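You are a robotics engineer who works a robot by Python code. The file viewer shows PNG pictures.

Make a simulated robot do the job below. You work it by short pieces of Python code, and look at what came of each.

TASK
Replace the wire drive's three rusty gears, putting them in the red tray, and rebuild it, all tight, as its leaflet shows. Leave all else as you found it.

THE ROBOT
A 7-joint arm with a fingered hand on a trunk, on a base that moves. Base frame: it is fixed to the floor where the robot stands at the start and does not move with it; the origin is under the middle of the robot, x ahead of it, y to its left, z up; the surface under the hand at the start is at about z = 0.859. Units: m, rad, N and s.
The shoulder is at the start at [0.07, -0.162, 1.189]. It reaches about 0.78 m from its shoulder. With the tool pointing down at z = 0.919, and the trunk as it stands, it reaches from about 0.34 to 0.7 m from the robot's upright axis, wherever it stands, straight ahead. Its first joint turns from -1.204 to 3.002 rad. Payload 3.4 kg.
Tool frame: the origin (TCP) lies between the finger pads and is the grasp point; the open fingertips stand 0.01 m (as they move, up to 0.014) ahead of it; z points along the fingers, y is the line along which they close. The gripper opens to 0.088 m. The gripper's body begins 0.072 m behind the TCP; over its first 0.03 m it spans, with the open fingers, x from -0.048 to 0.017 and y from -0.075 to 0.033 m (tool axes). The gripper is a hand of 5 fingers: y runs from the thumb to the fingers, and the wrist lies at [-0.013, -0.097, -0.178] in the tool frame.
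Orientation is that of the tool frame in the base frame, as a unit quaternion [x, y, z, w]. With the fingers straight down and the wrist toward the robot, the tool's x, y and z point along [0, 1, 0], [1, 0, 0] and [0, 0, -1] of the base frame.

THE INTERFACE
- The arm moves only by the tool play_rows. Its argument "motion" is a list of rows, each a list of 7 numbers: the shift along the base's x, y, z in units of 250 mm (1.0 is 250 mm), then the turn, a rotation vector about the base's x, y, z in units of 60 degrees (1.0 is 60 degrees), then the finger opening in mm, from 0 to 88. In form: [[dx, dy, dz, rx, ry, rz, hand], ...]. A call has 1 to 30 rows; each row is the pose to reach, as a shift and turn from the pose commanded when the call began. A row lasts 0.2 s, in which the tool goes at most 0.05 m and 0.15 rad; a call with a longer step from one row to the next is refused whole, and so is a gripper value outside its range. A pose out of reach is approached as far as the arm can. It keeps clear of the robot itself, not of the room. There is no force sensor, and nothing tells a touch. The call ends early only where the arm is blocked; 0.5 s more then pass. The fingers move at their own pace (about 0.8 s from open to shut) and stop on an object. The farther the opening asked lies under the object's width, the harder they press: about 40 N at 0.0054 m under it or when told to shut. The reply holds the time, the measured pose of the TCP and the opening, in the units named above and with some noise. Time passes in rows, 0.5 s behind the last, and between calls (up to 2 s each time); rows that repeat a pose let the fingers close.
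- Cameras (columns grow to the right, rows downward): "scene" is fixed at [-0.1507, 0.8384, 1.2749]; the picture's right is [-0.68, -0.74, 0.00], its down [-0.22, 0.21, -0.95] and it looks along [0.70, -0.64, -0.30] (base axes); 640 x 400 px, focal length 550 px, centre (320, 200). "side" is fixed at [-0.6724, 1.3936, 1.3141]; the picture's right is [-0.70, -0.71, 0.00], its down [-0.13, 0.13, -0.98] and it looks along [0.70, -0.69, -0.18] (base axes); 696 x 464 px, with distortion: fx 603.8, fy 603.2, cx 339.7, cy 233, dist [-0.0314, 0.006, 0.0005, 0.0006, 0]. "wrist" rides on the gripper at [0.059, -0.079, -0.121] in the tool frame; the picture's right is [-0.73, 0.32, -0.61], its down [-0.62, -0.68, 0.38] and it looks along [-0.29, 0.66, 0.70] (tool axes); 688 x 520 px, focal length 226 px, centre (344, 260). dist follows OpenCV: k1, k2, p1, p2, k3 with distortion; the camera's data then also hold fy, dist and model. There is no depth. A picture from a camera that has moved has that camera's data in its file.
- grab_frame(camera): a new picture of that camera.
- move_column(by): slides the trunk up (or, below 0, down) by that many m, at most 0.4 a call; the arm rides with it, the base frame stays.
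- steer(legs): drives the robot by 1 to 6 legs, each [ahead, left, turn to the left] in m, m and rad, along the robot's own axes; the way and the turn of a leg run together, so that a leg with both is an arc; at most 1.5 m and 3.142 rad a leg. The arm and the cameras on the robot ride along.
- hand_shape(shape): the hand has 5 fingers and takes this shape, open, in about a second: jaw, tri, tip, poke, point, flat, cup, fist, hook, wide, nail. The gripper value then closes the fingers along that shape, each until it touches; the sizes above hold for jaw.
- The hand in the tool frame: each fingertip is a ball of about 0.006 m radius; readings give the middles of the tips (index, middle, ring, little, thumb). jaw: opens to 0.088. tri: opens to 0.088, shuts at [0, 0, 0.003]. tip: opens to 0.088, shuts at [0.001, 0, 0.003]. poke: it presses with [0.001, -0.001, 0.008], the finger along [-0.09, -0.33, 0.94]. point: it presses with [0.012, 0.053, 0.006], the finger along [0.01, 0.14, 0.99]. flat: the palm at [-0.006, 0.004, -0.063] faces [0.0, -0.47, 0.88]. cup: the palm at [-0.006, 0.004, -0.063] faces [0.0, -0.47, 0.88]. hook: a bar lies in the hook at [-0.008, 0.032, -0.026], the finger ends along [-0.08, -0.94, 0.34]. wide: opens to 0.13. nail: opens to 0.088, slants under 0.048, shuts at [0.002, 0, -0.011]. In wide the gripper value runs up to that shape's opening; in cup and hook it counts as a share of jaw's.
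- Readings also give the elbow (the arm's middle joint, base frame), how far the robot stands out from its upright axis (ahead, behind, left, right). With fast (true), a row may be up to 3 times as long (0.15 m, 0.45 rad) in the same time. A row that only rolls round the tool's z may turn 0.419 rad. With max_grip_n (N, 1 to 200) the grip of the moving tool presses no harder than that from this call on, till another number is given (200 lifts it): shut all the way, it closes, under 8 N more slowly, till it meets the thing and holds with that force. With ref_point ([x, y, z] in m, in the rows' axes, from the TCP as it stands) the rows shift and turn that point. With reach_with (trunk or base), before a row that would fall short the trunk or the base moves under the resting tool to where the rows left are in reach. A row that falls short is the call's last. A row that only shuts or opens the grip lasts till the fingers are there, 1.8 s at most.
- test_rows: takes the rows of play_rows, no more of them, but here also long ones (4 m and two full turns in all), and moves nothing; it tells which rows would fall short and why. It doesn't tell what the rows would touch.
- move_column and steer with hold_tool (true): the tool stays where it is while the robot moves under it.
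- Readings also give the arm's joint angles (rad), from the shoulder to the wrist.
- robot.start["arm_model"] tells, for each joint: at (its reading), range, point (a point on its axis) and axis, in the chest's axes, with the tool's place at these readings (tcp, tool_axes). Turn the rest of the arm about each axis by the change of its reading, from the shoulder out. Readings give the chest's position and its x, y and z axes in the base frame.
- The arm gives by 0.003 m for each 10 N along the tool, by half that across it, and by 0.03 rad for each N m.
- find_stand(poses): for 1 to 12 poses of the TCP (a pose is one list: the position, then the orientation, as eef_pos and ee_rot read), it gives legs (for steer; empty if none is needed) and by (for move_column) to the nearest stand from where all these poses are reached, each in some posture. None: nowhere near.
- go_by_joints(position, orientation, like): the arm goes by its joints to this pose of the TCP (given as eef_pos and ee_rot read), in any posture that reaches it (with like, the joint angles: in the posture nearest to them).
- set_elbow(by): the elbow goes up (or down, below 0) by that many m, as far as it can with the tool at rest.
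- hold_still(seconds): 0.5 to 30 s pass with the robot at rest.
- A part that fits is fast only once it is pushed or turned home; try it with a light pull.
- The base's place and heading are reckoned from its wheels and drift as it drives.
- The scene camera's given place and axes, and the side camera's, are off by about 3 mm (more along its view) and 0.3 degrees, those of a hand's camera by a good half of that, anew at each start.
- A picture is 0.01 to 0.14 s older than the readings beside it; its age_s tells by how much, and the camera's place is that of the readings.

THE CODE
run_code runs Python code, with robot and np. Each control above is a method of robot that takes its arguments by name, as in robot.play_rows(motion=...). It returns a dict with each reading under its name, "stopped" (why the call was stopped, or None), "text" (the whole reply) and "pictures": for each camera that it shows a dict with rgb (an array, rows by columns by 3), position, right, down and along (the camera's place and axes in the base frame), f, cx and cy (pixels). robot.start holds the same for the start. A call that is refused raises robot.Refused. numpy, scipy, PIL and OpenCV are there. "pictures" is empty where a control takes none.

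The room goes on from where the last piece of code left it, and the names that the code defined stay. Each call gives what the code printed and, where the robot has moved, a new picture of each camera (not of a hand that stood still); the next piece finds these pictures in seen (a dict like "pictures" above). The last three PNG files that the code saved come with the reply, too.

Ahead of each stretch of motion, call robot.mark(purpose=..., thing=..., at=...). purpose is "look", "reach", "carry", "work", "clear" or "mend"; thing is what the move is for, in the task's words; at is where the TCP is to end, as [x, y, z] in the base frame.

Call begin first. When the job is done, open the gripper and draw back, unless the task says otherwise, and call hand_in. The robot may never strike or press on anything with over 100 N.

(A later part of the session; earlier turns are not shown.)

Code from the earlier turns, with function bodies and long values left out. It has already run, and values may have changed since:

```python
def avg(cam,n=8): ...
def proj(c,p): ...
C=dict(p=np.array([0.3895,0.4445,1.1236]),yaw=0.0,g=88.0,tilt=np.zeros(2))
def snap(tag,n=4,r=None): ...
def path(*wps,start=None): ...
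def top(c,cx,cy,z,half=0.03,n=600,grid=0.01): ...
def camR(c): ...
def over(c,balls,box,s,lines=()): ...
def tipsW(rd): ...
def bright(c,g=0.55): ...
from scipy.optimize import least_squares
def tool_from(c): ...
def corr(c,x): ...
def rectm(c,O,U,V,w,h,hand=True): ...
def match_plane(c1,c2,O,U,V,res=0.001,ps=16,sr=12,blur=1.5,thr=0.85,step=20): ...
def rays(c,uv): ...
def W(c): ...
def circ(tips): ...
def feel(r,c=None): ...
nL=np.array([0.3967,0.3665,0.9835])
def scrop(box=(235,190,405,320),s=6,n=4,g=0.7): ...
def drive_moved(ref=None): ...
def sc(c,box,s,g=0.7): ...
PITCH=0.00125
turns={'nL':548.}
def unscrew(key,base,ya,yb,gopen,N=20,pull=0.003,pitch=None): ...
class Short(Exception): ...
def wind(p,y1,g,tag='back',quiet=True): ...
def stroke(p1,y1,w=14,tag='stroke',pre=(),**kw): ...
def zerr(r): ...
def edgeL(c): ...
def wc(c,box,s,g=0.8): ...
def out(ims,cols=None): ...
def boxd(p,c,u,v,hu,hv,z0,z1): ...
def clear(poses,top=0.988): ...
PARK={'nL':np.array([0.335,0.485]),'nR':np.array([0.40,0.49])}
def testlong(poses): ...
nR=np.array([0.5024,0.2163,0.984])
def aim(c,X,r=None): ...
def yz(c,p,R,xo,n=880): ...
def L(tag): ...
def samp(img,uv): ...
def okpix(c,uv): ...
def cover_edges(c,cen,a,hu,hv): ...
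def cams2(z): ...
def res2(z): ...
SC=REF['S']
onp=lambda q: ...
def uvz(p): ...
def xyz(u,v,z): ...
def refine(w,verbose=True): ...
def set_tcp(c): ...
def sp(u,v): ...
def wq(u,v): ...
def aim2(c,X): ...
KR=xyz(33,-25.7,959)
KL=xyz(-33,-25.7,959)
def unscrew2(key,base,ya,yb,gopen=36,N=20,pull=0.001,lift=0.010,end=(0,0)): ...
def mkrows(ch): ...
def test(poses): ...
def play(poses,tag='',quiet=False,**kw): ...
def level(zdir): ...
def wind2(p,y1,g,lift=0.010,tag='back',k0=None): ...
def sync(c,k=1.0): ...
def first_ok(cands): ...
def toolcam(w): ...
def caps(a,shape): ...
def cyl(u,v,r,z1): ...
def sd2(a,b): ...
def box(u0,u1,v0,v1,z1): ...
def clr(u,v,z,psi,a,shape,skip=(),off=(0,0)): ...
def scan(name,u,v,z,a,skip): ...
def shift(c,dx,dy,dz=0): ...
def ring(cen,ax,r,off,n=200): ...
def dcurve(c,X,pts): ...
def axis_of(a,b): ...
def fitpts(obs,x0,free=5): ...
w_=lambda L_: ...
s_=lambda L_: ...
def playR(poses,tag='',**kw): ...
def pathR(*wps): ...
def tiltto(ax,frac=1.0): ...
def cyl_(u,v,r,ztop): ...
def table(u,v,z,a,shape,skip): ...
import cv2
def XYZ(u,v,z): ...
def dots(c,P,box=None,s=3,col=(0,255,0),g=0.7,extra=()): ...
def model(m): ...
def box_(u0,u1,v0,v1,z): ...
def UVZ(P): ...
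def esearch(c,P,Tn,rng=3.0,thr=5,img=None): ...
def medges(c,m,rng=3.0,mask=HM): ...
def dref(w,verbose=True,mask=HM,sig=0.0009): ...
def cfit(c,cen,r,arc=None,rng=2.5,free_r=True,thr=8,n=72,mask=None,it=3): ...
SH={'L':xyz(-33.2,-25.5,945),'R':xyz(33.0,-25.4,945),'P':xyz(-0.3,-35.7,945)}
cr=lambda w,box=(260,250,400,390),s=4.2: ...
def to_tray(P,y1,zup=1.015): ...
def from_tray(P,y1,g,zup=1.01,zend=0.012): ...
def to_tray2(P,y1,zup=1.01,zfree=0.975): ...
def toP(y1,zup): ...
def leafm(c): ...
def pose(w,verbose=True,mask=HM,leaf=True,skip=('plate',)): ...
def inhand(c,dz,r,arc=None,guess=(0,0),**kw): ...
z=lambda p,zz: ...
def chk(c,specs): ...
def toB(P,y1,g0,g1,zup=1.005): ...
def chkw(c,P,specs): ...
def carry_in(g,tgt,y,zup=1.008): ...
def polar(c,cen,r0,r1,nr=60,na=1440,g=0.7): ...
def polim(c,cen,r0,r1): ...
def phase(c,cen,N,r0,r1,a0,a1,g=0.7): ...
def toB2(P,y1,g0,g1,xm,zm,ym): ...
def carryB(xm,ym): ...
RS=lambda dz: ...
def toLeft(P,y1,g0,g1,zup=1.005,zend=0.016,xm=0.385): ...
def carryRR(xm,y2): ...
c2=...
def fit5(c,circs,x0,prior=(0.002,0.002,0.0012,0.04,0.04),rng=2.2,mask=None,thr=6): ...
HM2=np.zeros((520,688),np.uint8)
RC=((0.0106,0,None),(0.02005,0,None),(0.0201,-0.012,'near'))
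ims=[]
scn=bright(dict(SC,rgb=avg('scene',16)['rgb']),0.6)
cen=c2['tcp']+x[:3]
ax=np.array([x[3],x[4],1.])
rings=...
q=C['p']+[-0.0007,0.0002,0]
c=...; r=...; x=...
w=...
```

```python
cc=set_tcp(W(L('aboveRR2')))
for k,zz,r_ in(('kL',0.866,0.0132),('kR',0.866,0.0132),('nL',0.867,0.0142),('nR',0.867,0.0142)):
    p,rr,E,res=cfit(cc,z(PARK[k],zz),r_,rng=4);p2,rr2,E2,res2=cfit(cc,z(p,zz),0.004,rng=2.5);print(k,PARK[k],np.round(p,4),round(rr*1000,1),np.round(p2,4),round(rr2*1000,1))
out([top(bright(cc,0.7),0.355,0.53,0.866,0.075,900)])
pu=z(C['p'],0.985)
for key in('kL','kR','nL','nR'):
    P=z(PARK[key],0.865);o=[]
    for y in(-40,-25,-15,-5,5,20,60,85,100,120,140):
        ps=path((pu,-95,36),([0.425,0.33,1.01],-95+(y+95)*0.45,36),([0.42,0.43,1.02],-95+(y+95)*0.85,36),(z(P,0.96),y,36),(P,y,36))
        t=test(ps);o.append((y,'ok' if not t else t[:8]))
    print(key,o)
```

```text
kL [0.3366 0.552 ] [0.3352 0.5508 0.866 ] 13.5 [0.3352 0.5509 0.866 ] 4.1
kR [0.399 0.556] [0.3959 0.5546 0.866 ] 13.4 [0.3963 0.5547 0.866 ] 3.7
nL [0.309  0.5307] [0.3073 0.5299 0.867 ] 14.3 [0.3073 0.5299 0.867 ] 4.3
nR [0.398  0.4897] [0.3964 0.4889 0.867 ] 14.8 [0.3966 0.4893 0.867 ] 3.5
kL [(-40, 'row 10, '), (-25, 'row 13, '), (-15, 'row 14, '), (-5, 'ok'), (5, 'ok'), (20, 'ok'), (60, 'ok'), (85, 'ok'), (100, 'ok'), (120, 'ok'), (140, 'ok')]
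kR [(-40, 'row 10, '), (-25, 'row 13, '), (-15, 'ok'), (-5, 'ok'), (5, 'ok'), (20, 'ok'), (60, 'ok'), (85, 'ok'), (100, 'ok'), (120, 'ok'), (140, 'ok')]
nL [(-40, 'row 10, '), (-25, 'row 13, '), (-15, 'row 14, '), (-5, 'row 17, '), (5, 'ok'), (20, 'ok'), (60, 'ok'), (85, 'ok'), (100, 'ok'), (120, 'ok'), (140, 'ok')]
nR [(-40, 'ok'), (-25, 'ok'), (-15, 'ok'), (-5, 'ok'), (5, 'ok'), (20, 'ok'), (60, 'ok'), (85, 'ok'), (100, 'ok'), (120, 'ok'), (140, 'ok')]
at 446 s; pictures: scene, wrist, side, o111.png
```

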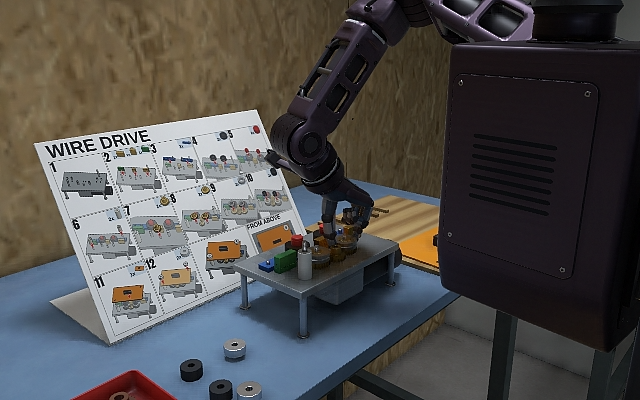

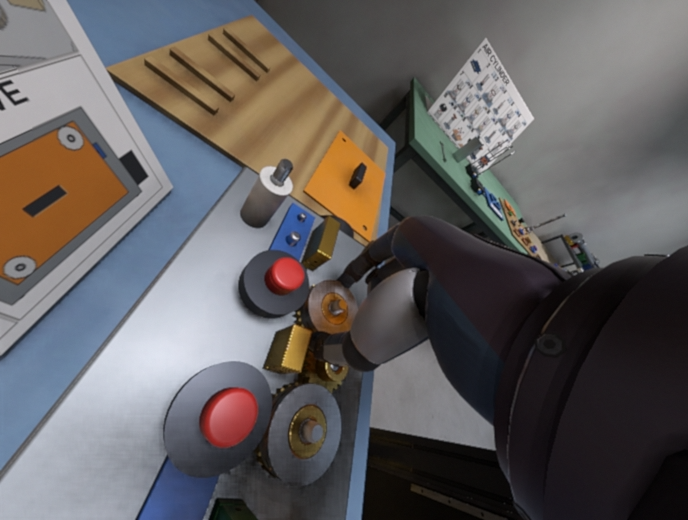

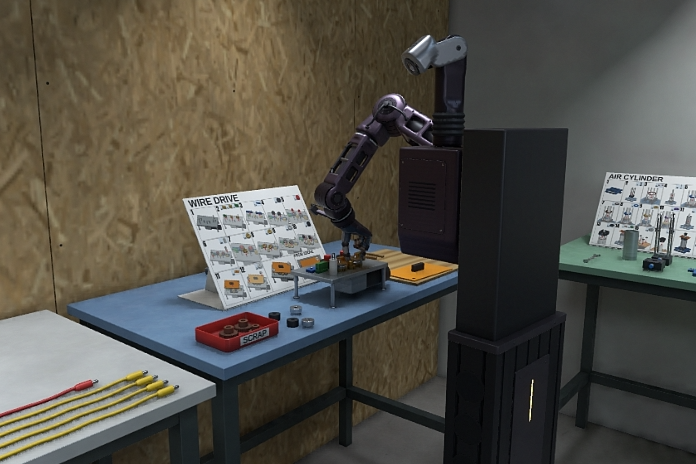

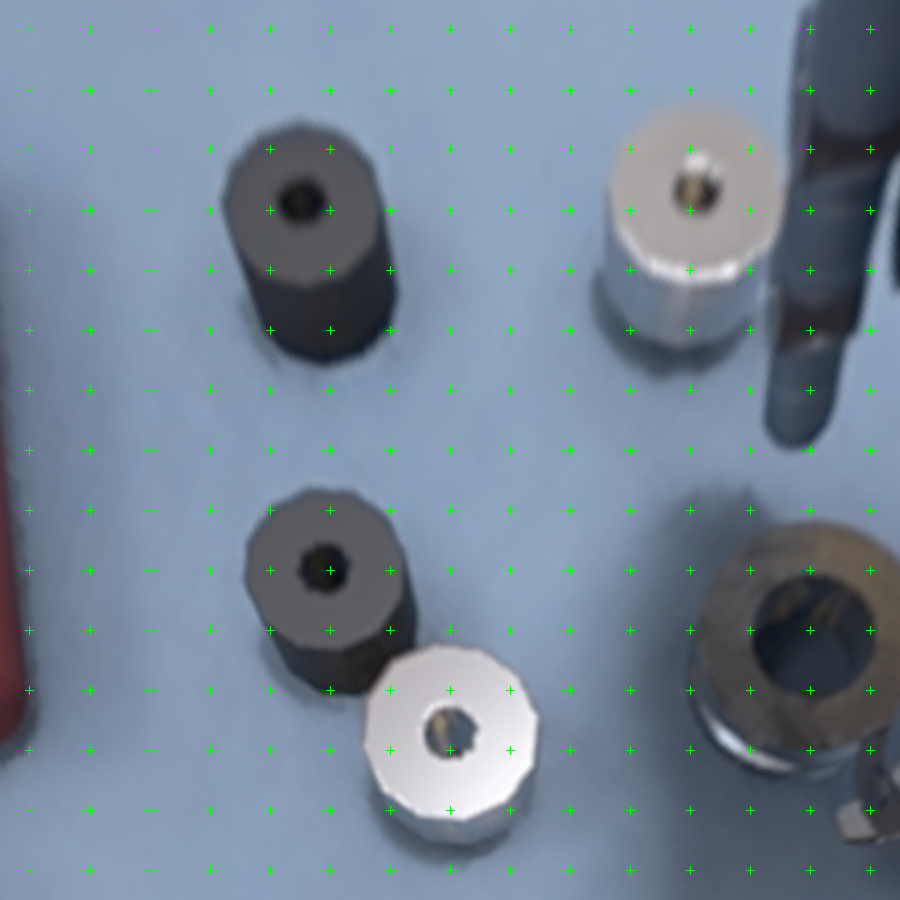

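```python
PARK['kL']=np.array([0.3363,0.5514]);PARK['kR']=np.array([0.3972,0.5552]);PARK['nL']=np.array([0.3084,0.5304]);PARK['nR']=np.array([0.3976,0.4895])
p0=z(q,0.9445);pu=z(p0+[0,0.004,0],0.985)
robot.mark(purpose='clear',thing='right drive roll',at=pu.tolist())
play([(p0,-95,42),(p0+[0,0,0.008],-95,42),(p0+[0,0,0.022],-95,50),(pu,-88,70)],'clear rR',quiet=True)
KP=z(PARK['kL'],0.865)
robot.mark(purpose='reach',thing='left knob',at=KP.tolist())
r=robot.hand_shape(shape='tri');C['g']=88.;print(r['width'],r['shape'],r['stopped'])
def toPark(P,y1,g,xm=0.40,zend=0.016):
    y0=C['yaw']
    return path(([0.425,0.32,1.008],y0+(y1-y0)*0.35,70),([xm,0.43,1.005],y0+(y1-y0)*0.85,50),([P[0]+0.008,P[1]-0.02,0.955],y1,g+2),(z(P,0.912),y1,g),(P+[0,0,zend+0.012],y1,g),(P+[0,0,zend],y1,g))
ps=first_ok([toPark(KP,y,35)+[(KP,y,35)] for y in(-8,-5,-2)])[:-1]
r=play(ps,'above kL');w=snap('aboveKL2',n=12,r=r);c=set_tcp(W(w));print(c['tcp'],r['elbow'])
chkw(c,KP,(('top',0.866,0.0133,None),('hole',0.866,0.004,None),('foot',0.8508,0.0133,'near')))
out([top(bright(c,0.6),*KP[:2],0.866,0.045,800),scrop((280,205,364,289),9.5)],2)
```

```text
0.0868 tri None
path 0 row 16, 17 (row 16: joint 2, 6 at its end (1 is at the shoulder); short by 0.013 m and 0.0 rad; the last pose 
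path 1 17 {'drive': 0.041, 'tray': 0.041, 'leaf': 0.144}
above kL t=451.6 pos=[0.3366 0.552  0.881 ] err(mm)=[0.3 0.6 0. ] yaw=-5.1/-5.0 tilt=[ 0.07 -0.25] w=34.0 stop=None
    tips [[7.3, 22.8, 2.8], [-7.2, 23.2, 3.2], [0.3, -25.6, 3.4]] q [1.738, -0.412, -2.136, 1.848, 1.086, -1.408, 2.505] trunk 0.266
[0.3379 0.5516 0.8826] [0.3425, 0.3638, 1.2181]
   top [0.3372 0.5528 0.866 ] rel [ -0.73   1.17 -16.62] 13.19 71 0.17
   hole [0.3372 0.5526 0.866 ] rel [ -0.71   1.04 -16.62] 4.38 68 0.14
   foot [0.3371 0.5524 0.8508] rel [ -0.82   0.78 -31.82] 13.3 33 0.12
at 452 s; pictures: scene, wrist, side, o112.png
```

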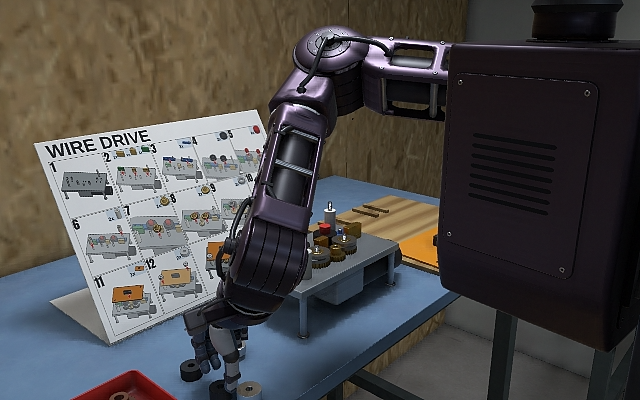

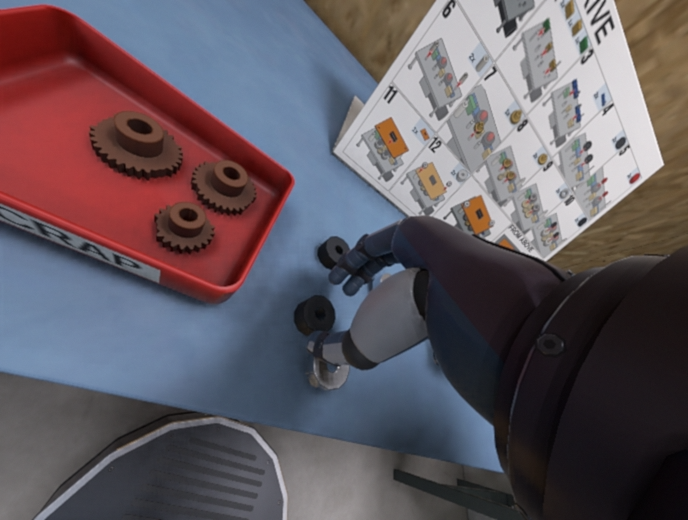

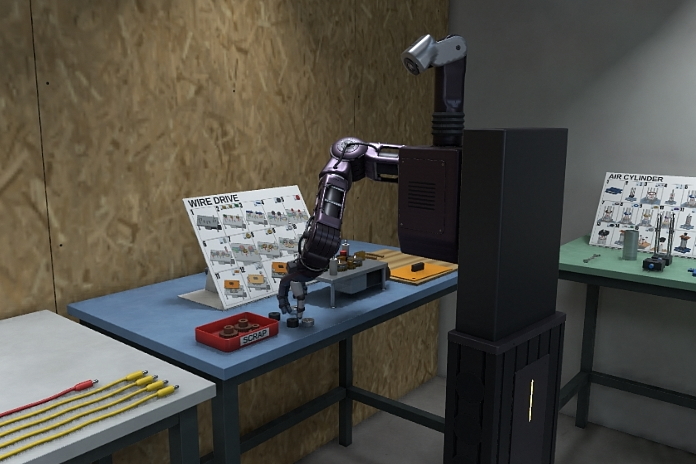

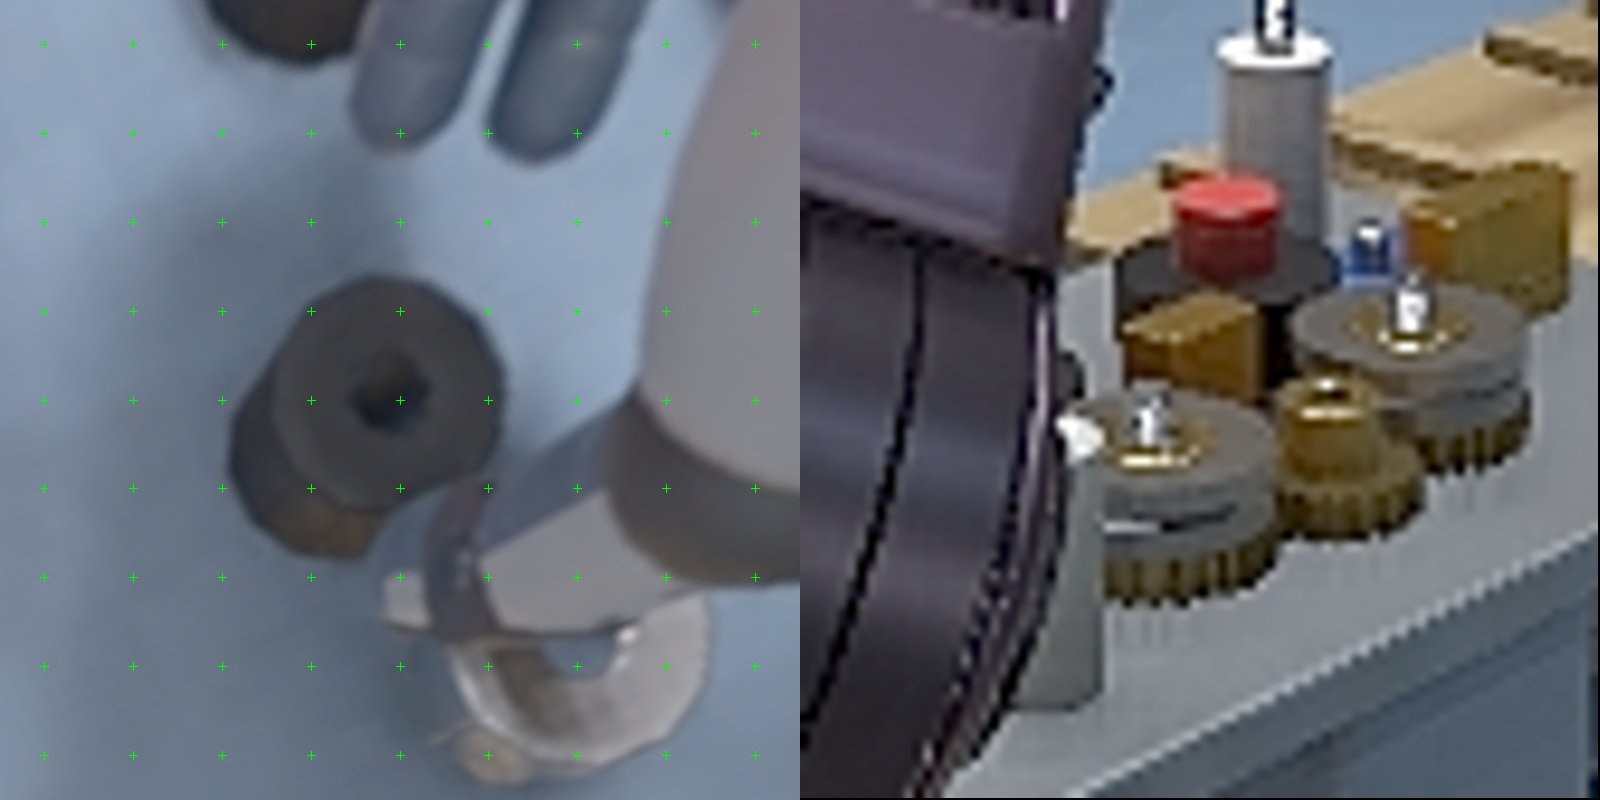

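```python
g=z(KP+[-0.0002,0.0010,0],0.865)
r=play([(g+[0,0,0.007],-5,33),(g,-5,32),(g,-5,0)],'grip kL',max_grip_n=8);feel(r)
w=snap('gripKL2',n=12,r=r);c=set_tcp(W(w));print(c['tcp'])
KC=((0.0133,0,None),(0.0042,0,None),(0.0133,-0.0152,'near'))
HM3=np.zeros((520,688),np.uint8);cv2.fillPoly(HM3,[np.array([(311,322),(318,317),(352,316),(355,305),(400,280),(400,400),(311,400)]),np.array([(324,286),(330,265),(380,262),(362,306),(348,303),(342,290)])],1)
x,P,U=fit5(c,KC,np.array([-0.0005,0,0.001,0,0]),mask=HM3,thr=4);i1=dots(c,P,(290,270,365,345),7.8,g=0.5,extra=[(U,(255,0,255))])
tgt=z(SH['L'],0.971)
def carryK(g,tgt,y0,y1,xm=0.40,zup=1.008):
    return path((g+[0,0,0.006],y0,0),(g+[0,0,0.022],y0,0),(z(g+[0.004,-0.004,0],0.925),y0+4,0),([g[0]*0.6+0.16,g[1]-0.05,0.98],y0+(y1-y0)*0.35,0),([xm,0.42,zup],y0+(y1-y0)*0.7,0),(z(tgt+[0,0.022,0],zup-0.004),y1,0),(z(tgt+[0,0.003,0],tgt[2]+0.017),y1,0),(tgt+[0,0,0.006],y1,0),(tgt+[0,0,0.002],y1,0),(tgt,y1,0))
if 0.016<r['width']<0.028:
    ps=first_ok([carryK(g,tgt,-5,45,xm) for xm in(0.41,0.42)])
    robot.mark(purpose='carry',thing='left knob',at=z(SH['L'],0.964).tolist())
    r=play(ps,'over kL');w2=snap('overKL',n=12,r=r);c2=pose(w2);feel(r,c2)
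    x,P,U=fit5(c2,KC,np.array([-0.0003,-0.0003,0.001,0,0]),mask=HM3,thr=4)
    out([i1,dots(c2,P,(290,270,365,345),7.8,g=0.5,extra=[(U,(255,0,255))]),scrop((280,205,364,289),6.9)],3)
```

```text
grip kL t=453.4 pos=[0.3365 0.5519 0.8658] err(mm)=[ 0.4 -0.5  0.8] yaw=-5.2/-5.0 tilt=[ 0.46 -0.51] w=22.3 stop=None
    tips [[7.1, 17.3, 2.8], [-7.0, 17.0, 2.9], [0.0, -16.5, 2.1]] q [1.688, -0.41, -2.161, 1.827, 1.045, -1.407, 2.508] trunk 0.266
   felt centre tool(mm) [0.39 1.06] dia 23.1 world [0.3376 0.5522 0.8632]
[0.3376 0.5518 0.866 ]
   fit5 [0.85 0.92 0.4 ] lean deg [-1.6 -1.5] 106 0.2
path 0 14 {'drive': 0.006, 'tray': 0.205, 'leaf': 0.141}
over kL t=456.7 pos=[0.4224 0.3221 0.9722] err(mm)=[1.4 0.9 1.2] yaw=44.8/45.0 tilt=[ 0.36 -0.03] w=21.3 stop=None
    tips [[8.2, 15.6, 3.3], [-6.5, 15.8, 3.5], [-0.4, -17.1, 1.4]] q [1.946, 0.785, -2.189, 2.264, 0.979, -0.677, 0.986] trunk 0.266
   pose 198 165 0.22 [ 0.9 -0.4  0.3 -0.3 -0.6 -1.6] tcp [0.4222 0.3208 0.9722] cmd err [ 1.2 -0.4  1.2]
   felt centre tool(mm) [0.64 0.11] dia 22.5 world [0.424  0.3238 0.9698]
   fit5 [-0.32  0.28  0.07] lean deg [ 0.5 -2.9] 112 0.28
at 457 s; pictures: scene, wrist, side, o113.png
```

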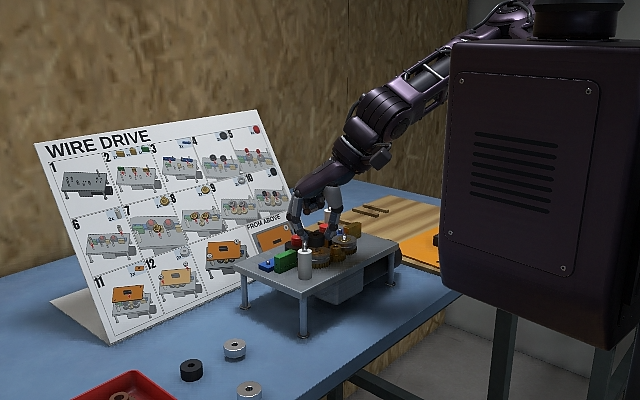

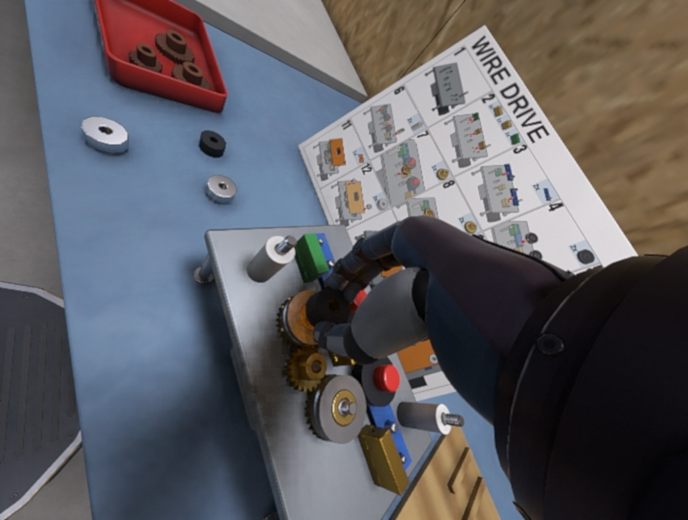

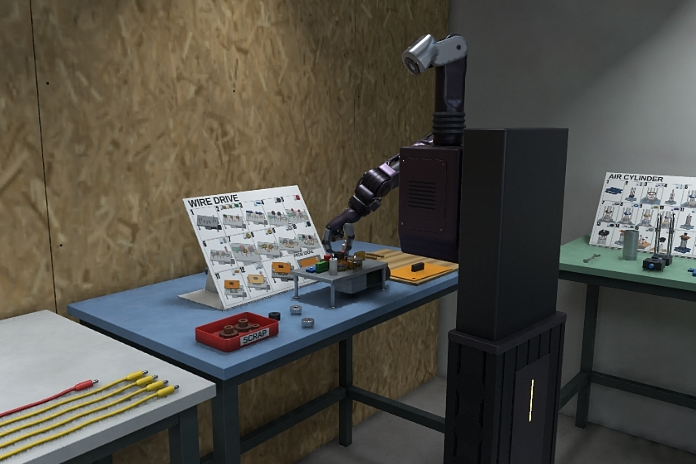

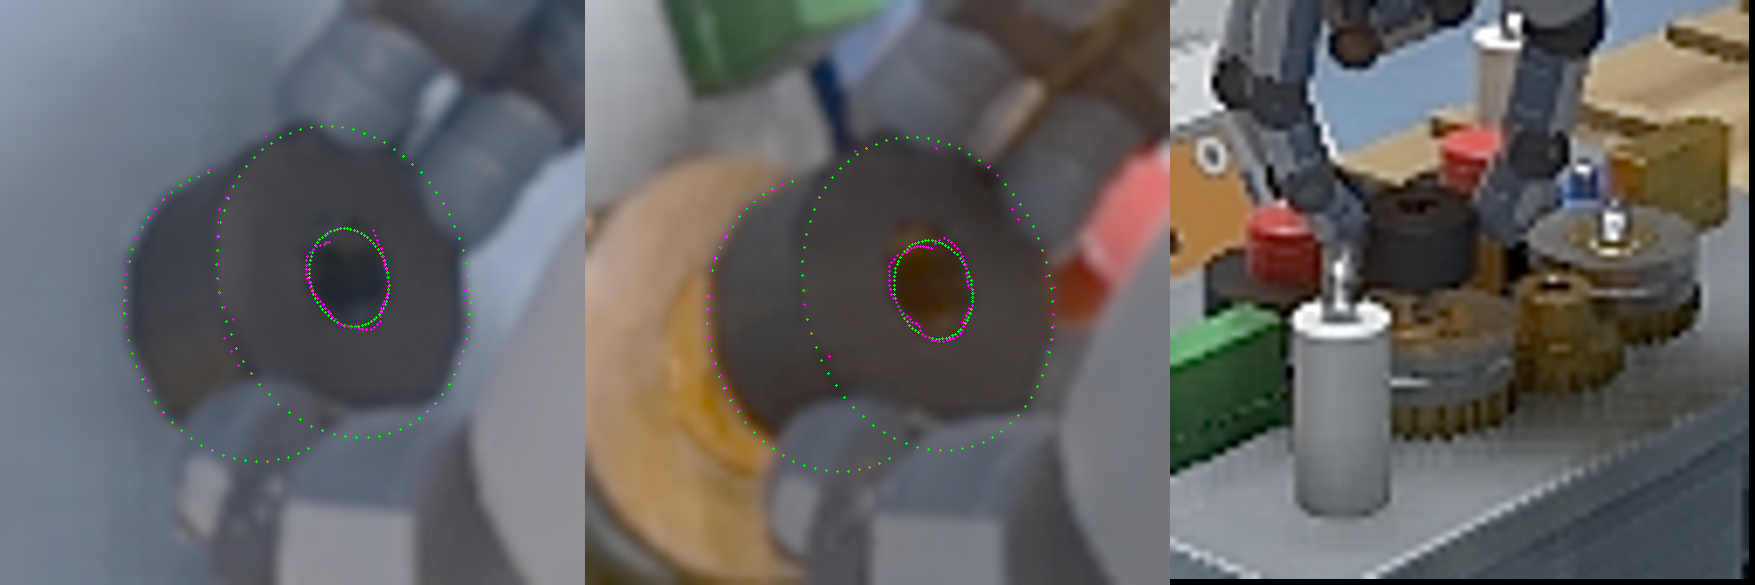

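```python
robot.mark(purpose='work',thing='left knob',at=z(SH['L'],0.960).tolist())
q=C['p']+[-0.0007,-0.0001,0]
r=play([(z(q,0.969),45,0),(z(q,0.9675),43,0),(z(q,0.966),37,0),(z(q,0.9648),29,0),(z(q,0.9638),21,0),(z(q,0.963),13,0)],'enter kL')
w=snap('enterKL',n=12,r=r);c=pose(w);feel(r,c)
x,P,U=fit5(c,KC,np.array([-0.0003,0.0003,0.0003,0,0]),mask=HM3,thr=4);print('knob top',c['tcp']+x[:3])
out([dots(c,P,(290,270,365,345),7.8,g=0.5,extra=[(U,(255,0,255))]),scrop((280,205,364,289),6.9)],2)
```

```text
enter kL t=458.4 pos=[0.4203 0.3214 0.9637] err(mm)=[0.  0.3 0.7] yaw=12.6/13.0 tilt=[ 0.04 -0.32] w=20.5 stop=None
    tips [[6.4, 16.1, 2.3], [-8.0, 15.8, 2.7], [-0.4, -17.1, 1.4]] q [1.815, 0.686, -2.044, 2.365, 0.787, -1.203, 1.684] trunk 0.266
   pose 431 109 0.22 [ 0.3  0.2 -1.4 -0.5 -0.1 -0.1] tcp [0.4208 0.3205 0.9648] cmd err [ 0.5 -0.6  1.8]
   felt centre tool(mm) [-0.47  0.21] dia 22.6 world [0.4243 0.321  0.963 ]
   fit5 [-1.15  1.3   1.76] lean deg [-1.9  1.5] 108 0.18
knob top [0.4197 0.3218 0.9666]
at 458 s; pictures: scene, wrist, side, o114.png
```

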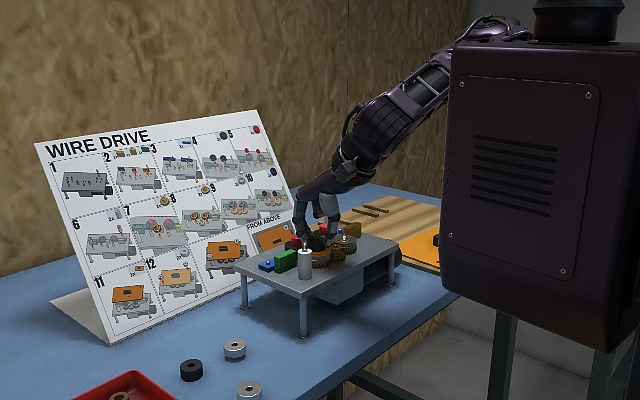

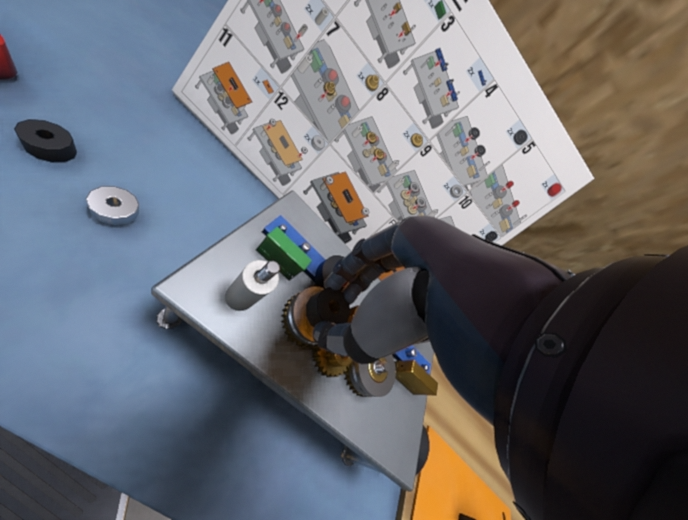

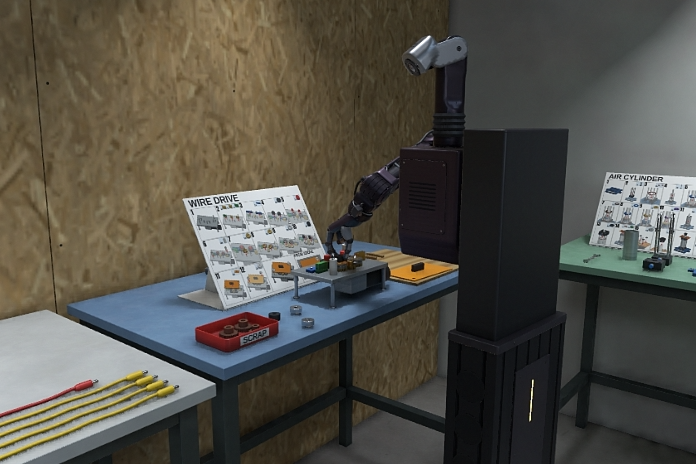

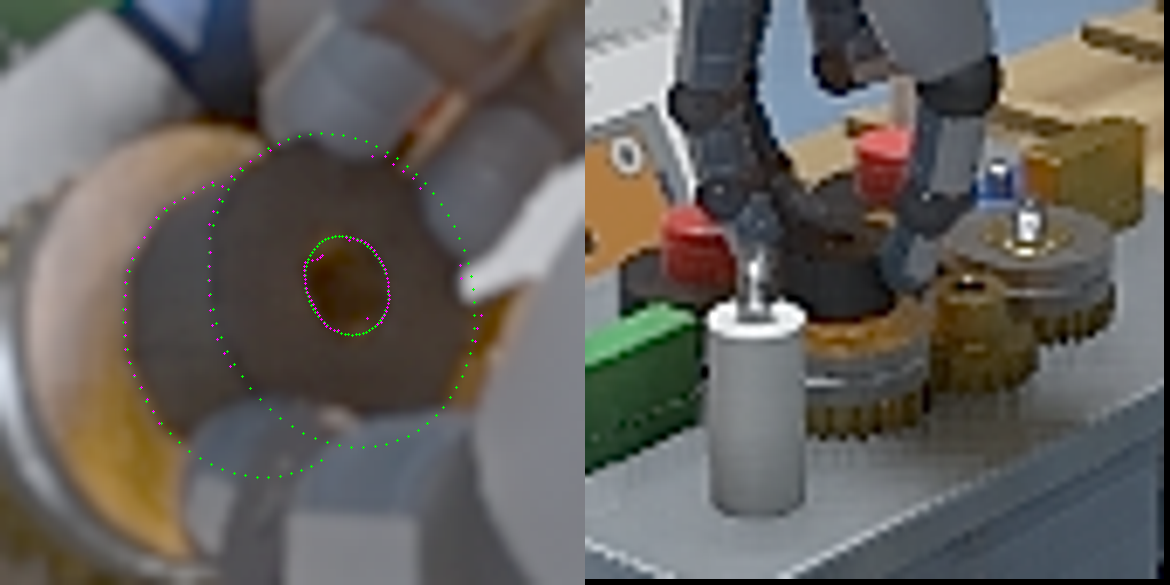

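```python
def topz(c,XY,z0,circs,mask=HM3,thr=4):
    """height of a part that stands on a known axis"""
    d=np.array(XY[:2])-c['tcp'][:2];x0=np.array([d[0],d[1],z0-c['tcp'][2],0,0])
    import io,contextlib
    with contextlib.redirect_stdout(io.StringIO()): x,P,U=fit5(c,circs,x0,prior=(0.0002,0.0002,0.003,0.005,0.005),mask=mask,thr=thr,rng=2.6)
    return c['tcp'][2]+x[2],P,U
for t,zz in(('aboveKL',0.9605),('turnKL1',0.961),('enterKL',0.965)): print(t,round(topz(pose(L(t),False),SH['L'],zz,KC)[0],4))
for t,zz in(('aboveKR',0.9605),('downKR',0.9605),('turnKR1',0.961),('turnKR2',0.9615),('backKR',0.9615)): print(t,round(topz(pose(L(t),False),SH['R'],zz,KC)[0],4))
q=q+[0.0003,0.0002,0]
r=stroke(z(q,0.9626),-72,tag='kL 1',max_grip_n=10);feel(r);turns['kL_in']=85
w=snap('kL1',n=12,r=r);c=pose(w);zz,P,U=topz(c,SH['L'],0.9648,KC);print('top',zz)
out([dots(c,P,(290,270,365,345),7.8,g=0.5,extra=[(U,(255,0,255))]),scrop((280,205,364,289),6.9)],2)
```

```text
aboveKL 0.9603
turnKL1 0.9618
enterKL 0.9649
aboveKR 0.9602
downKR 0.9608
turnKR1 0.9612
turnKR2 0.9622
backKR 0.9626
kL 1 t=460.3 pos=[0.4191 0.322  0.9631] err(mm)=[-1.5  0.7  0.5] yaw=-72.4/-72.0 tilt=[-0.21 -0.15] w=21.2 stop=None
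    tips [[6.4, 16.1, 2.3], [-7.6, 15.6, 1.1], [0.4, -17.1, 2.0]] q [2.117, 0.026, -2.36, 1.967, 1.744, -1.342, 2.913] trunk 0.266
   felt centre tool(mm) [-0.04  0.12] dia 22.5 world [0.4191 0.3219 0.9613]
   pose 112 266 0.32 [-0.3  0.2  0.3  0.3 -0.1  0. ] tcp [0.4195 0.3214 0.9632] cmd err [-1.1  0.1  0.6]
top 0.963831762007994
at 460 s; pictures: scene, wrist, side, o115.png
```

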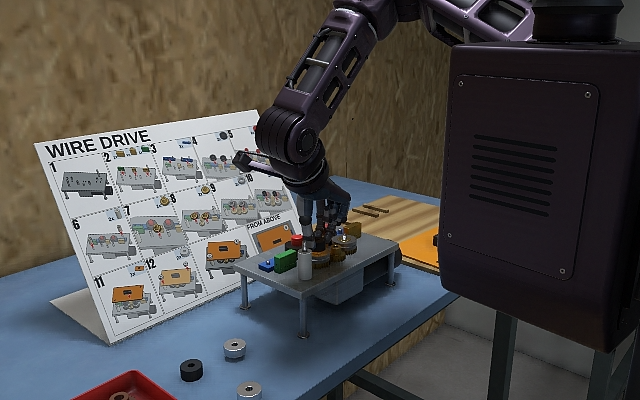

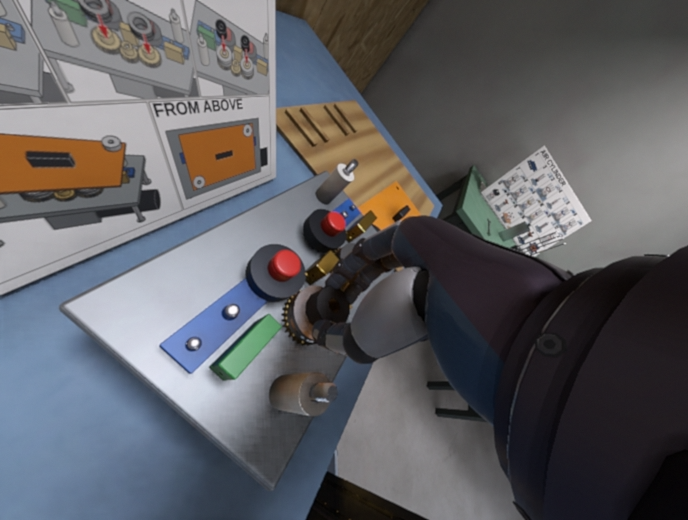

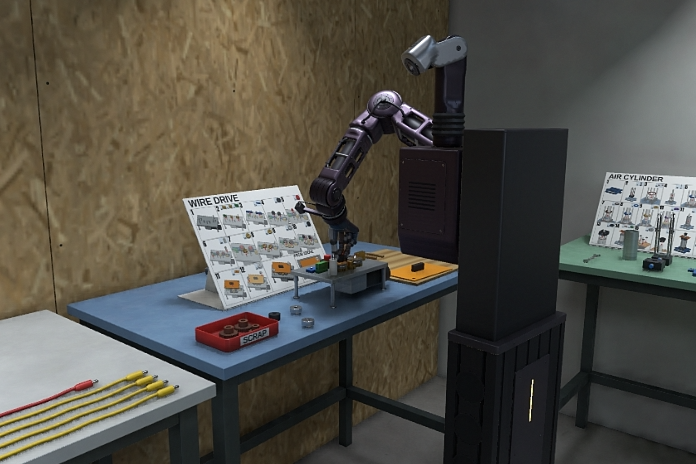

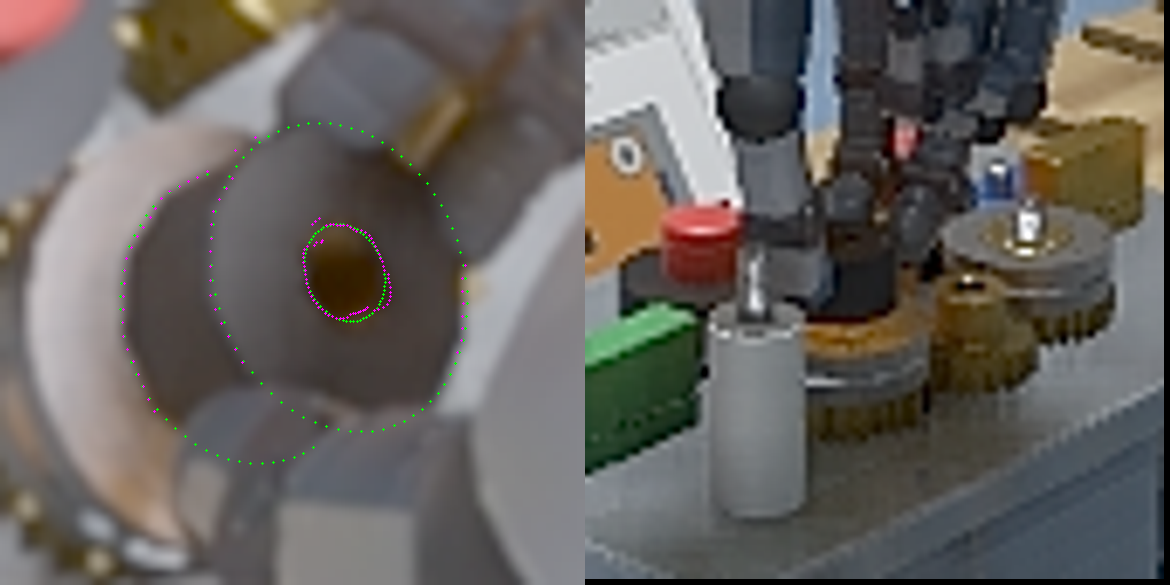

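```python
def screw(key,XY,ztop,ya,yb,N=12,gopen=35,lift=0.012,push=0.0008,grip=0.0006,drop=None):
    p=z(XY,ztop-grip)
    wind2(p,ya,gopen,lift,k0=0)
    dz=PITCH*(ya-yb)/360 if drop is None else drop
    r=stroke(p-[0,0,dz+push],yb,pre=[(p,ya,0)],max_grip_n=N,tag=f'{key} +{ya-yb}');turns[key]=turns.get(key,0)+ya-yb;feel(r);return r
r=screw('kL_in',SH['L'],0.9638,180,-72)
w=snap('kL2',n=12,r=r);c=pose(w);zz,P,U=topz(c,SH['L'],0.963,KC);print('top',zz,turns['kL_in'])
out([dots(c,P,(290,270,365,345),7.8,g=0.5,extra=[(U,(255,0,255))]),scrop((280,205,364,289),6.9)],2)
```

```text
kL_in +252 t=469.8 pos=[0.4213 0.3213 0.9629] err(mm)=[0.3 0.1 1.4] yaw=-72.3/-72.0 tilt=[-0.19 -0.26] w=19.7 stop=None
    tips [[7.0, 16.0, 2.7], [-7.7, 16.3, 4.2], [-0.2, -17.0, 2.0]] q [2.117, 0.024, -2.365, 1.967, 1.738, -1.333, 2.913] trunk 0.266
   felt centre tool(mm) [-0.67  0.39] dia 22.8 world [0.4208 0.3207 0.9599]
   pose 110 263 0.33 [-1.2  1.1  0.2  1.9 -0.2 -0.4] tcp [0.4209 0.3209 0.9622] cmd err [-0.1 -0.3  0.7]
top 0.9629572754479152 337
at 470 s; pictures: scene, wrist, side, o116.png
```

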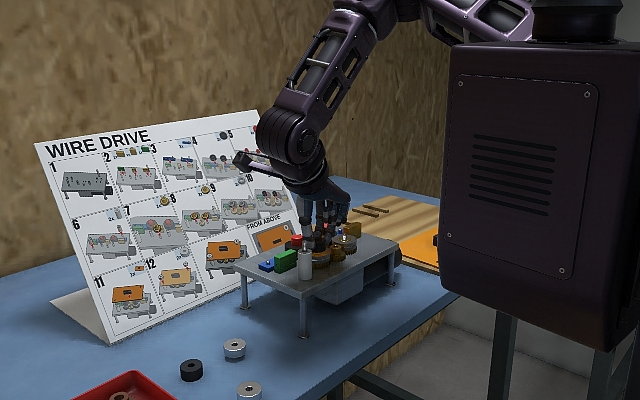

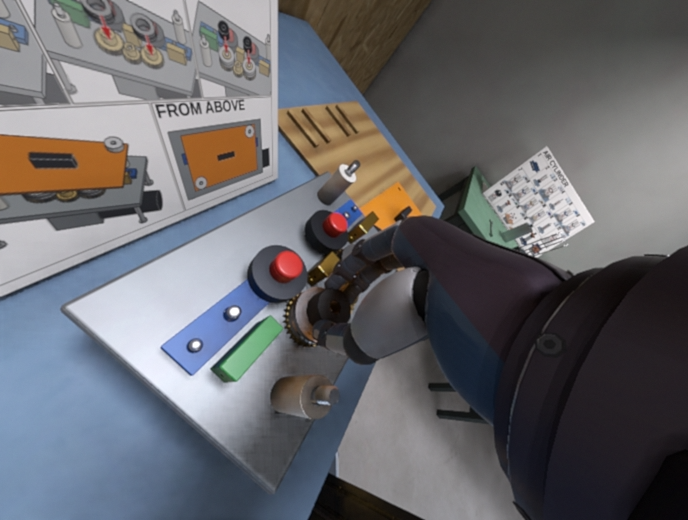

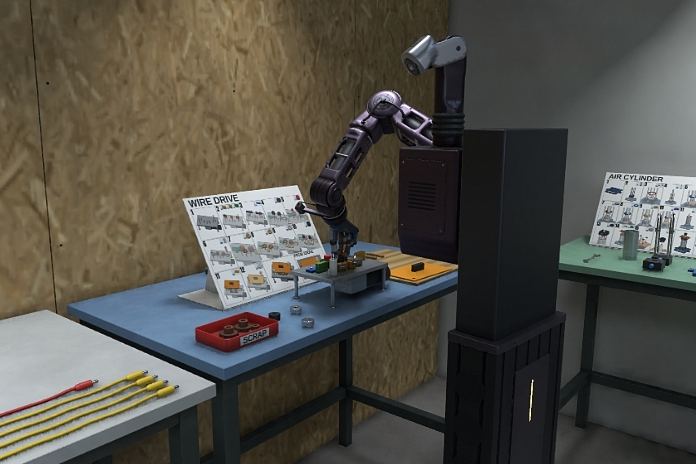

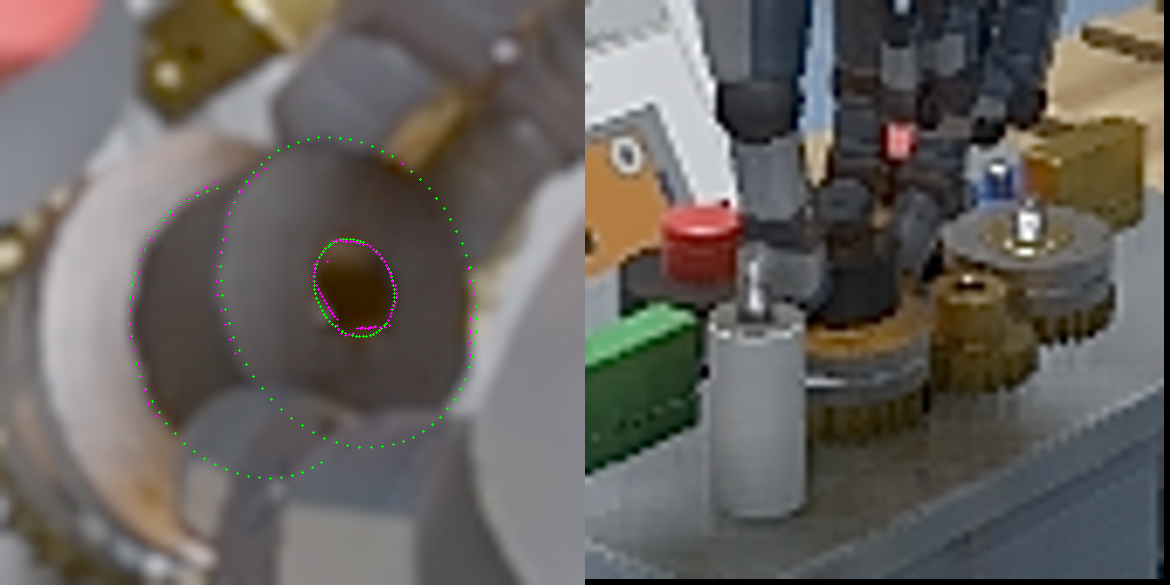

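```python
zt=0.96296;ims=[]
for k in(3,4):
    r=screw('kL_in',SH['L'],zt,180,-72,push=0.0003,grip=0.0004)
    w=snap(f'kL{k}',n=12,r=r);c=pose(w);zz,P,U=topz(c,SH['L'],zt-0.00087,KC);print('top',zz,turns['kL_in']);ims.append(dots(c,P,(290,270,365,345),7.8,g=0.5,extra=[(U,(255,0,255))]))
    if abs(zz-(zt-0.00087))>0.0006: break
    zt-=0.000875
out(ims+[scrop((280,205,364,289),6.9)],3)
```

```text
kL_in +252 t=480.1 pos=[0.4194 0.3213 0.9621] err(mm)=[-1.6  0.1  0.7] yaw=-72.1/-72.0 tilt=[-0.15 -0.49] w=19.1 stop=None
    tips [[7.6, 15.5, 4.3], [-8.2, 13.6, 3.2], [1.1, -17.3, 1.6]] q [2.138, 0.003, -2.391, 1.972, 1.758, -1.295, 2.908] trunk 0.266
   felt centre tool(mm) [ 1.49 -0.33] dia 21.9 world [0.4207 0.3221 0.9591]
   pose 111 259 0.33 [0.2 0.1 0.2 0.2 0.5 1.9] tcp [0.4188 0.3206 0.962 ] cmd err [-2.2 -0.6  0.6]
top 0.9619247312097765 589
kL_in +252 t=489.4 pos=[0.4207 0.3225 0.9608] err(mm)=[-0.3  1.3  0.3] yaw=-72.3/-72.0 tilt=[-0.16 -0.49] w=18.6 stop=None
    tips [[7.5, 13.9, 4.2], [-5.9, 16.3, 3.0], [1.0, -17.7, 3.1]] q [2.107, 0.03, -2.361, 1.963, 1.733, -1.337, 2.915] trunk 0.266
   felt centre tool(mm) [-2.01 -0.61] dia 22.7 world [0.4186 0.3225 0.9574]
   pose 106 260 0.3 [-0.7  0.2  0.2  1.  -1.2  1. ] tcp [0.4211 0.3211 0.9607] cmd err [ 0.1 -0.1  0.2]
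top 0.9610668066665283 841
at 489 s; pictures: scene, wrist, side, o117.png
```

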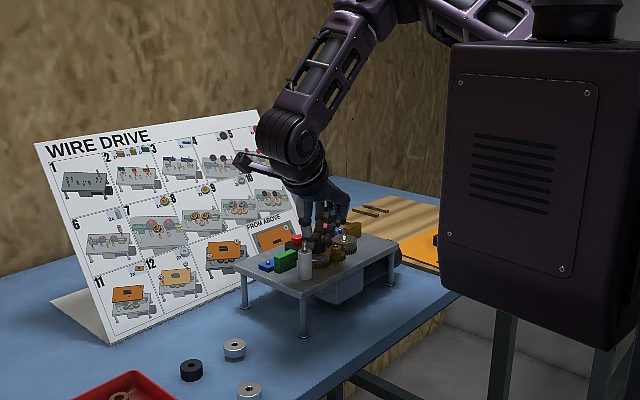

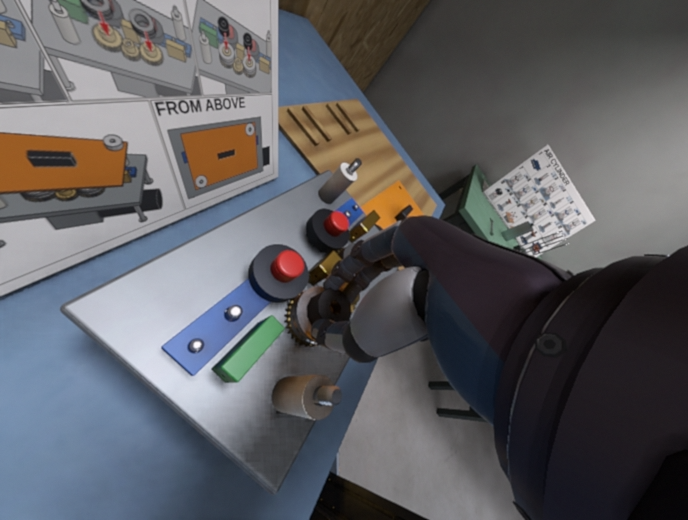

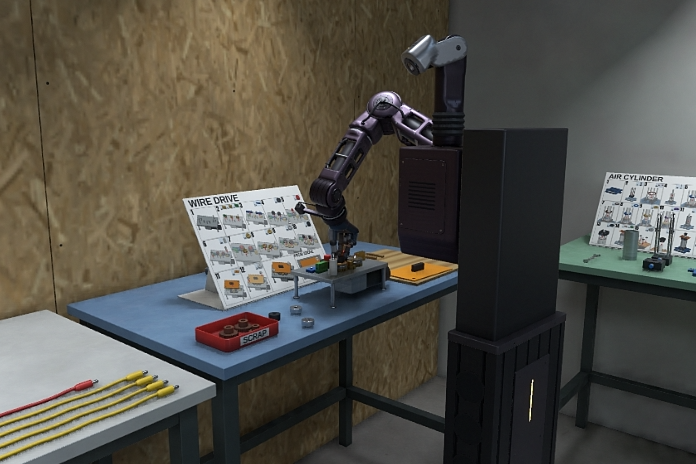

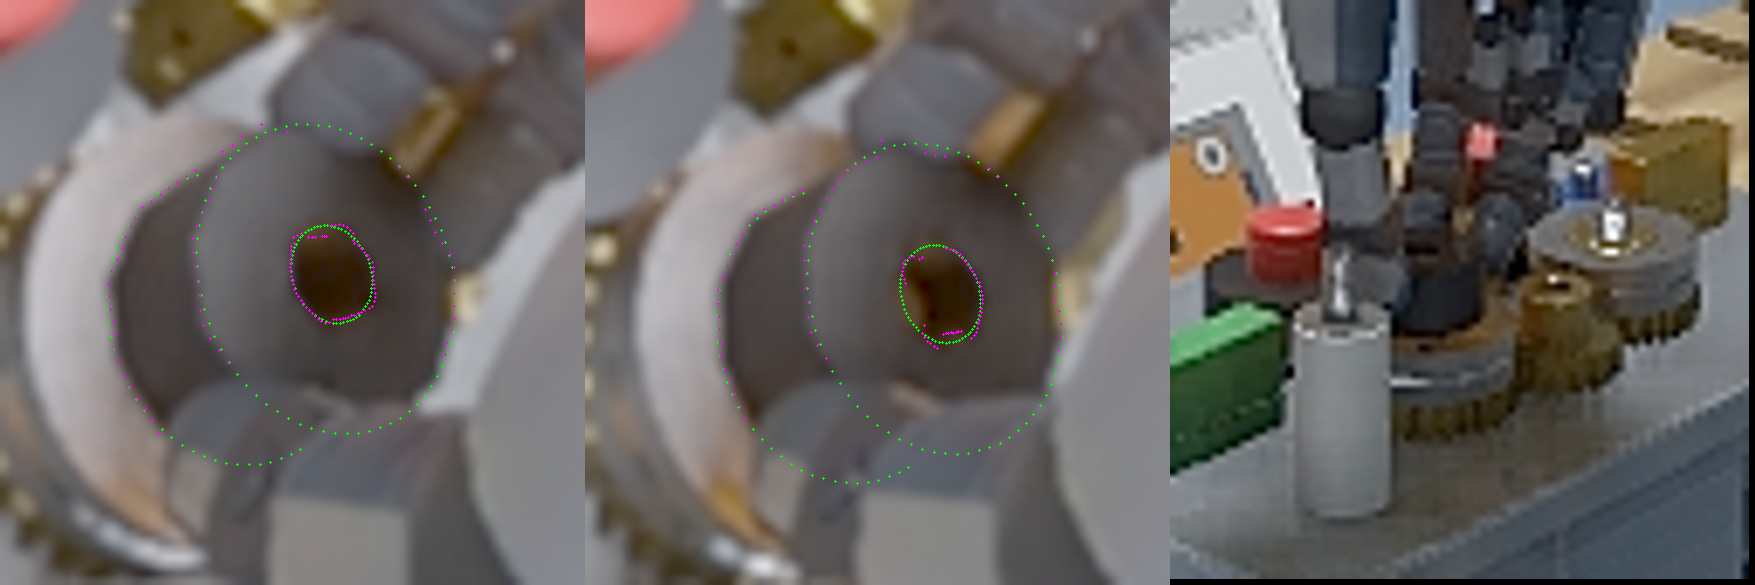

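```python
def facet(c,XY,zz,r=0.0131,arc='near',N=12,mask=HM3,lim=-0.05):
    t=np.arange(240)/240*2*np.pi;O=np.c_[np.cos(t),np.sin(t),0*t];cen=z(XY,zz);d=c['position']-cen;d[2]=0;d/=np.linalg.norm(d)
    O=O[(O@d)*(1 if arc=='near' else -1)>lim] if arc else O
    U,n,ok,g=esearch(c,cen+r*O,np.cross([0,0,1.],O),2.2,6);ok&=mask[U[:,1].astype(int),U[:,0].astype(int)]==0
    dd=rays(c,U[ok]);X=c['position']+dd*((zz-c['position'][2])/dd[:,2])[:,None]-cen;a=np.arctan2(X[:,1],X[:,0]);rr=np.hypot(X[:,0],X[:,1])*1000
    A=np.c_[a*0+1,np.cos(a),np.sin(a),np.cos(N*a),np.sin(N*a)];wt=np.ones(len(a))
    for _ in range(5):
        s=np.linalg.lstsq(A*wt[:,None],rr*wt,rcond=None)[0];e=rr-A@s;wt=1/np.sqrt(1+(e/0.1)**2)
    return round(float(np.degrees(np.arctan2(s[4],s[3]))/N%(360/N)),1),round(float(np.hypot(s[3],s[4])),2),round(float(np.median(abs(e))),2),len(a)
for t,zz in(('aboveKL',0.9603),('enterKL',0.9649),('kL1',0.9638),('kL2',0.96296),('kL3',0.96192),('kL4',0.96107)):
    print(t,facet(pose(L(t),False),SH['L'],zz-0.0152))
```

```text
aboveKL (4.7, 0.1, 0.04, 108)
enterKL (26.4, 0.14, 0.03, 77)
kL1 (28.3, 0.15, 0.04, 77)
kL2 (18.6, 0.15, 0.04, 74)
kL3 (9.8, 0.16, 0.04, 83)
kL4 (2.4, 0.12, 0.04, 74)
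at 489 s; pictures: none, as the robot has not moved
```

```python
def state(tag,r,XY,zt,hh=0.0152,circs=None,rr=0.0131,mask=HM3):
    w=snap(tag,n=12,r=r);c=pose(w,False);zz,P,U=topz(c,XY,zt,circs or KC,mask=mask);f=facet(c,XY,zz-hh,rr,mask=mask)
    yy=np.degrees(np.arctan2(c['Rt'][1,1],c['Rt'][0,1]));ft=np.array(r['fingertips'])*1000
    print(f"   {tag}: top {zz:.4f} facet {f} yaw err {(yy-C['yaw']+180)%360-180:.2f} tips x {ft[[0,1,4],0].round(1)} y {ft[[0,1,4],1].round(1)} z {ft[[0,1,4],2].round(1)}")
    return c,zz,f[0],P,U
r=screw('kL_in',SH['L'],0.96107,180,10,N=22,push=0.0,grip=0.0004)
c,zz,f0,P,U=state('kL5a',r,SH['L'],0.9605)
print('expected facet',(2.4-170+3)%30)
out([dots(c,P,(290,270,365,345),7.8,g=0.5,extra=[(U,(255,0,255))]),scrop((280,205,364,289),6.9)],2)
```

```text
kL_in +170 t=498.2 pos=[0.4211 0.3194 0.9604] err(mm)=[ 0.1 -1.8  0.3] yaw=9.5/10.0 tilt=[ 0.04 -0.48] w=16.4 stop=None
    tips [[7.5, 14.9, 3.2], [-6.5, 13.4, 3.3], [1.4, -17.1, 2.7]] q [1.784, 0.675, -2.018, 2.367, 0.78, -1.264, 1.731] trunk 0.266
   felt centre tool(mm) [ 2.09 -0.65] dia 20.9 world [0.4201 0.3214 0.9574]
   kL5a: top 0.9613 facet (13.8, 0.16, 0.05, 83) yaw err -0.62 tips x [ 7.5 -6.5  1.4] y [ 14.9  13.4 -17.1] z [3.2 3.3 2.7]
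expected facet 15.400000000000006
at 498 s; pictures: scene, wrist, side, o118.png
```

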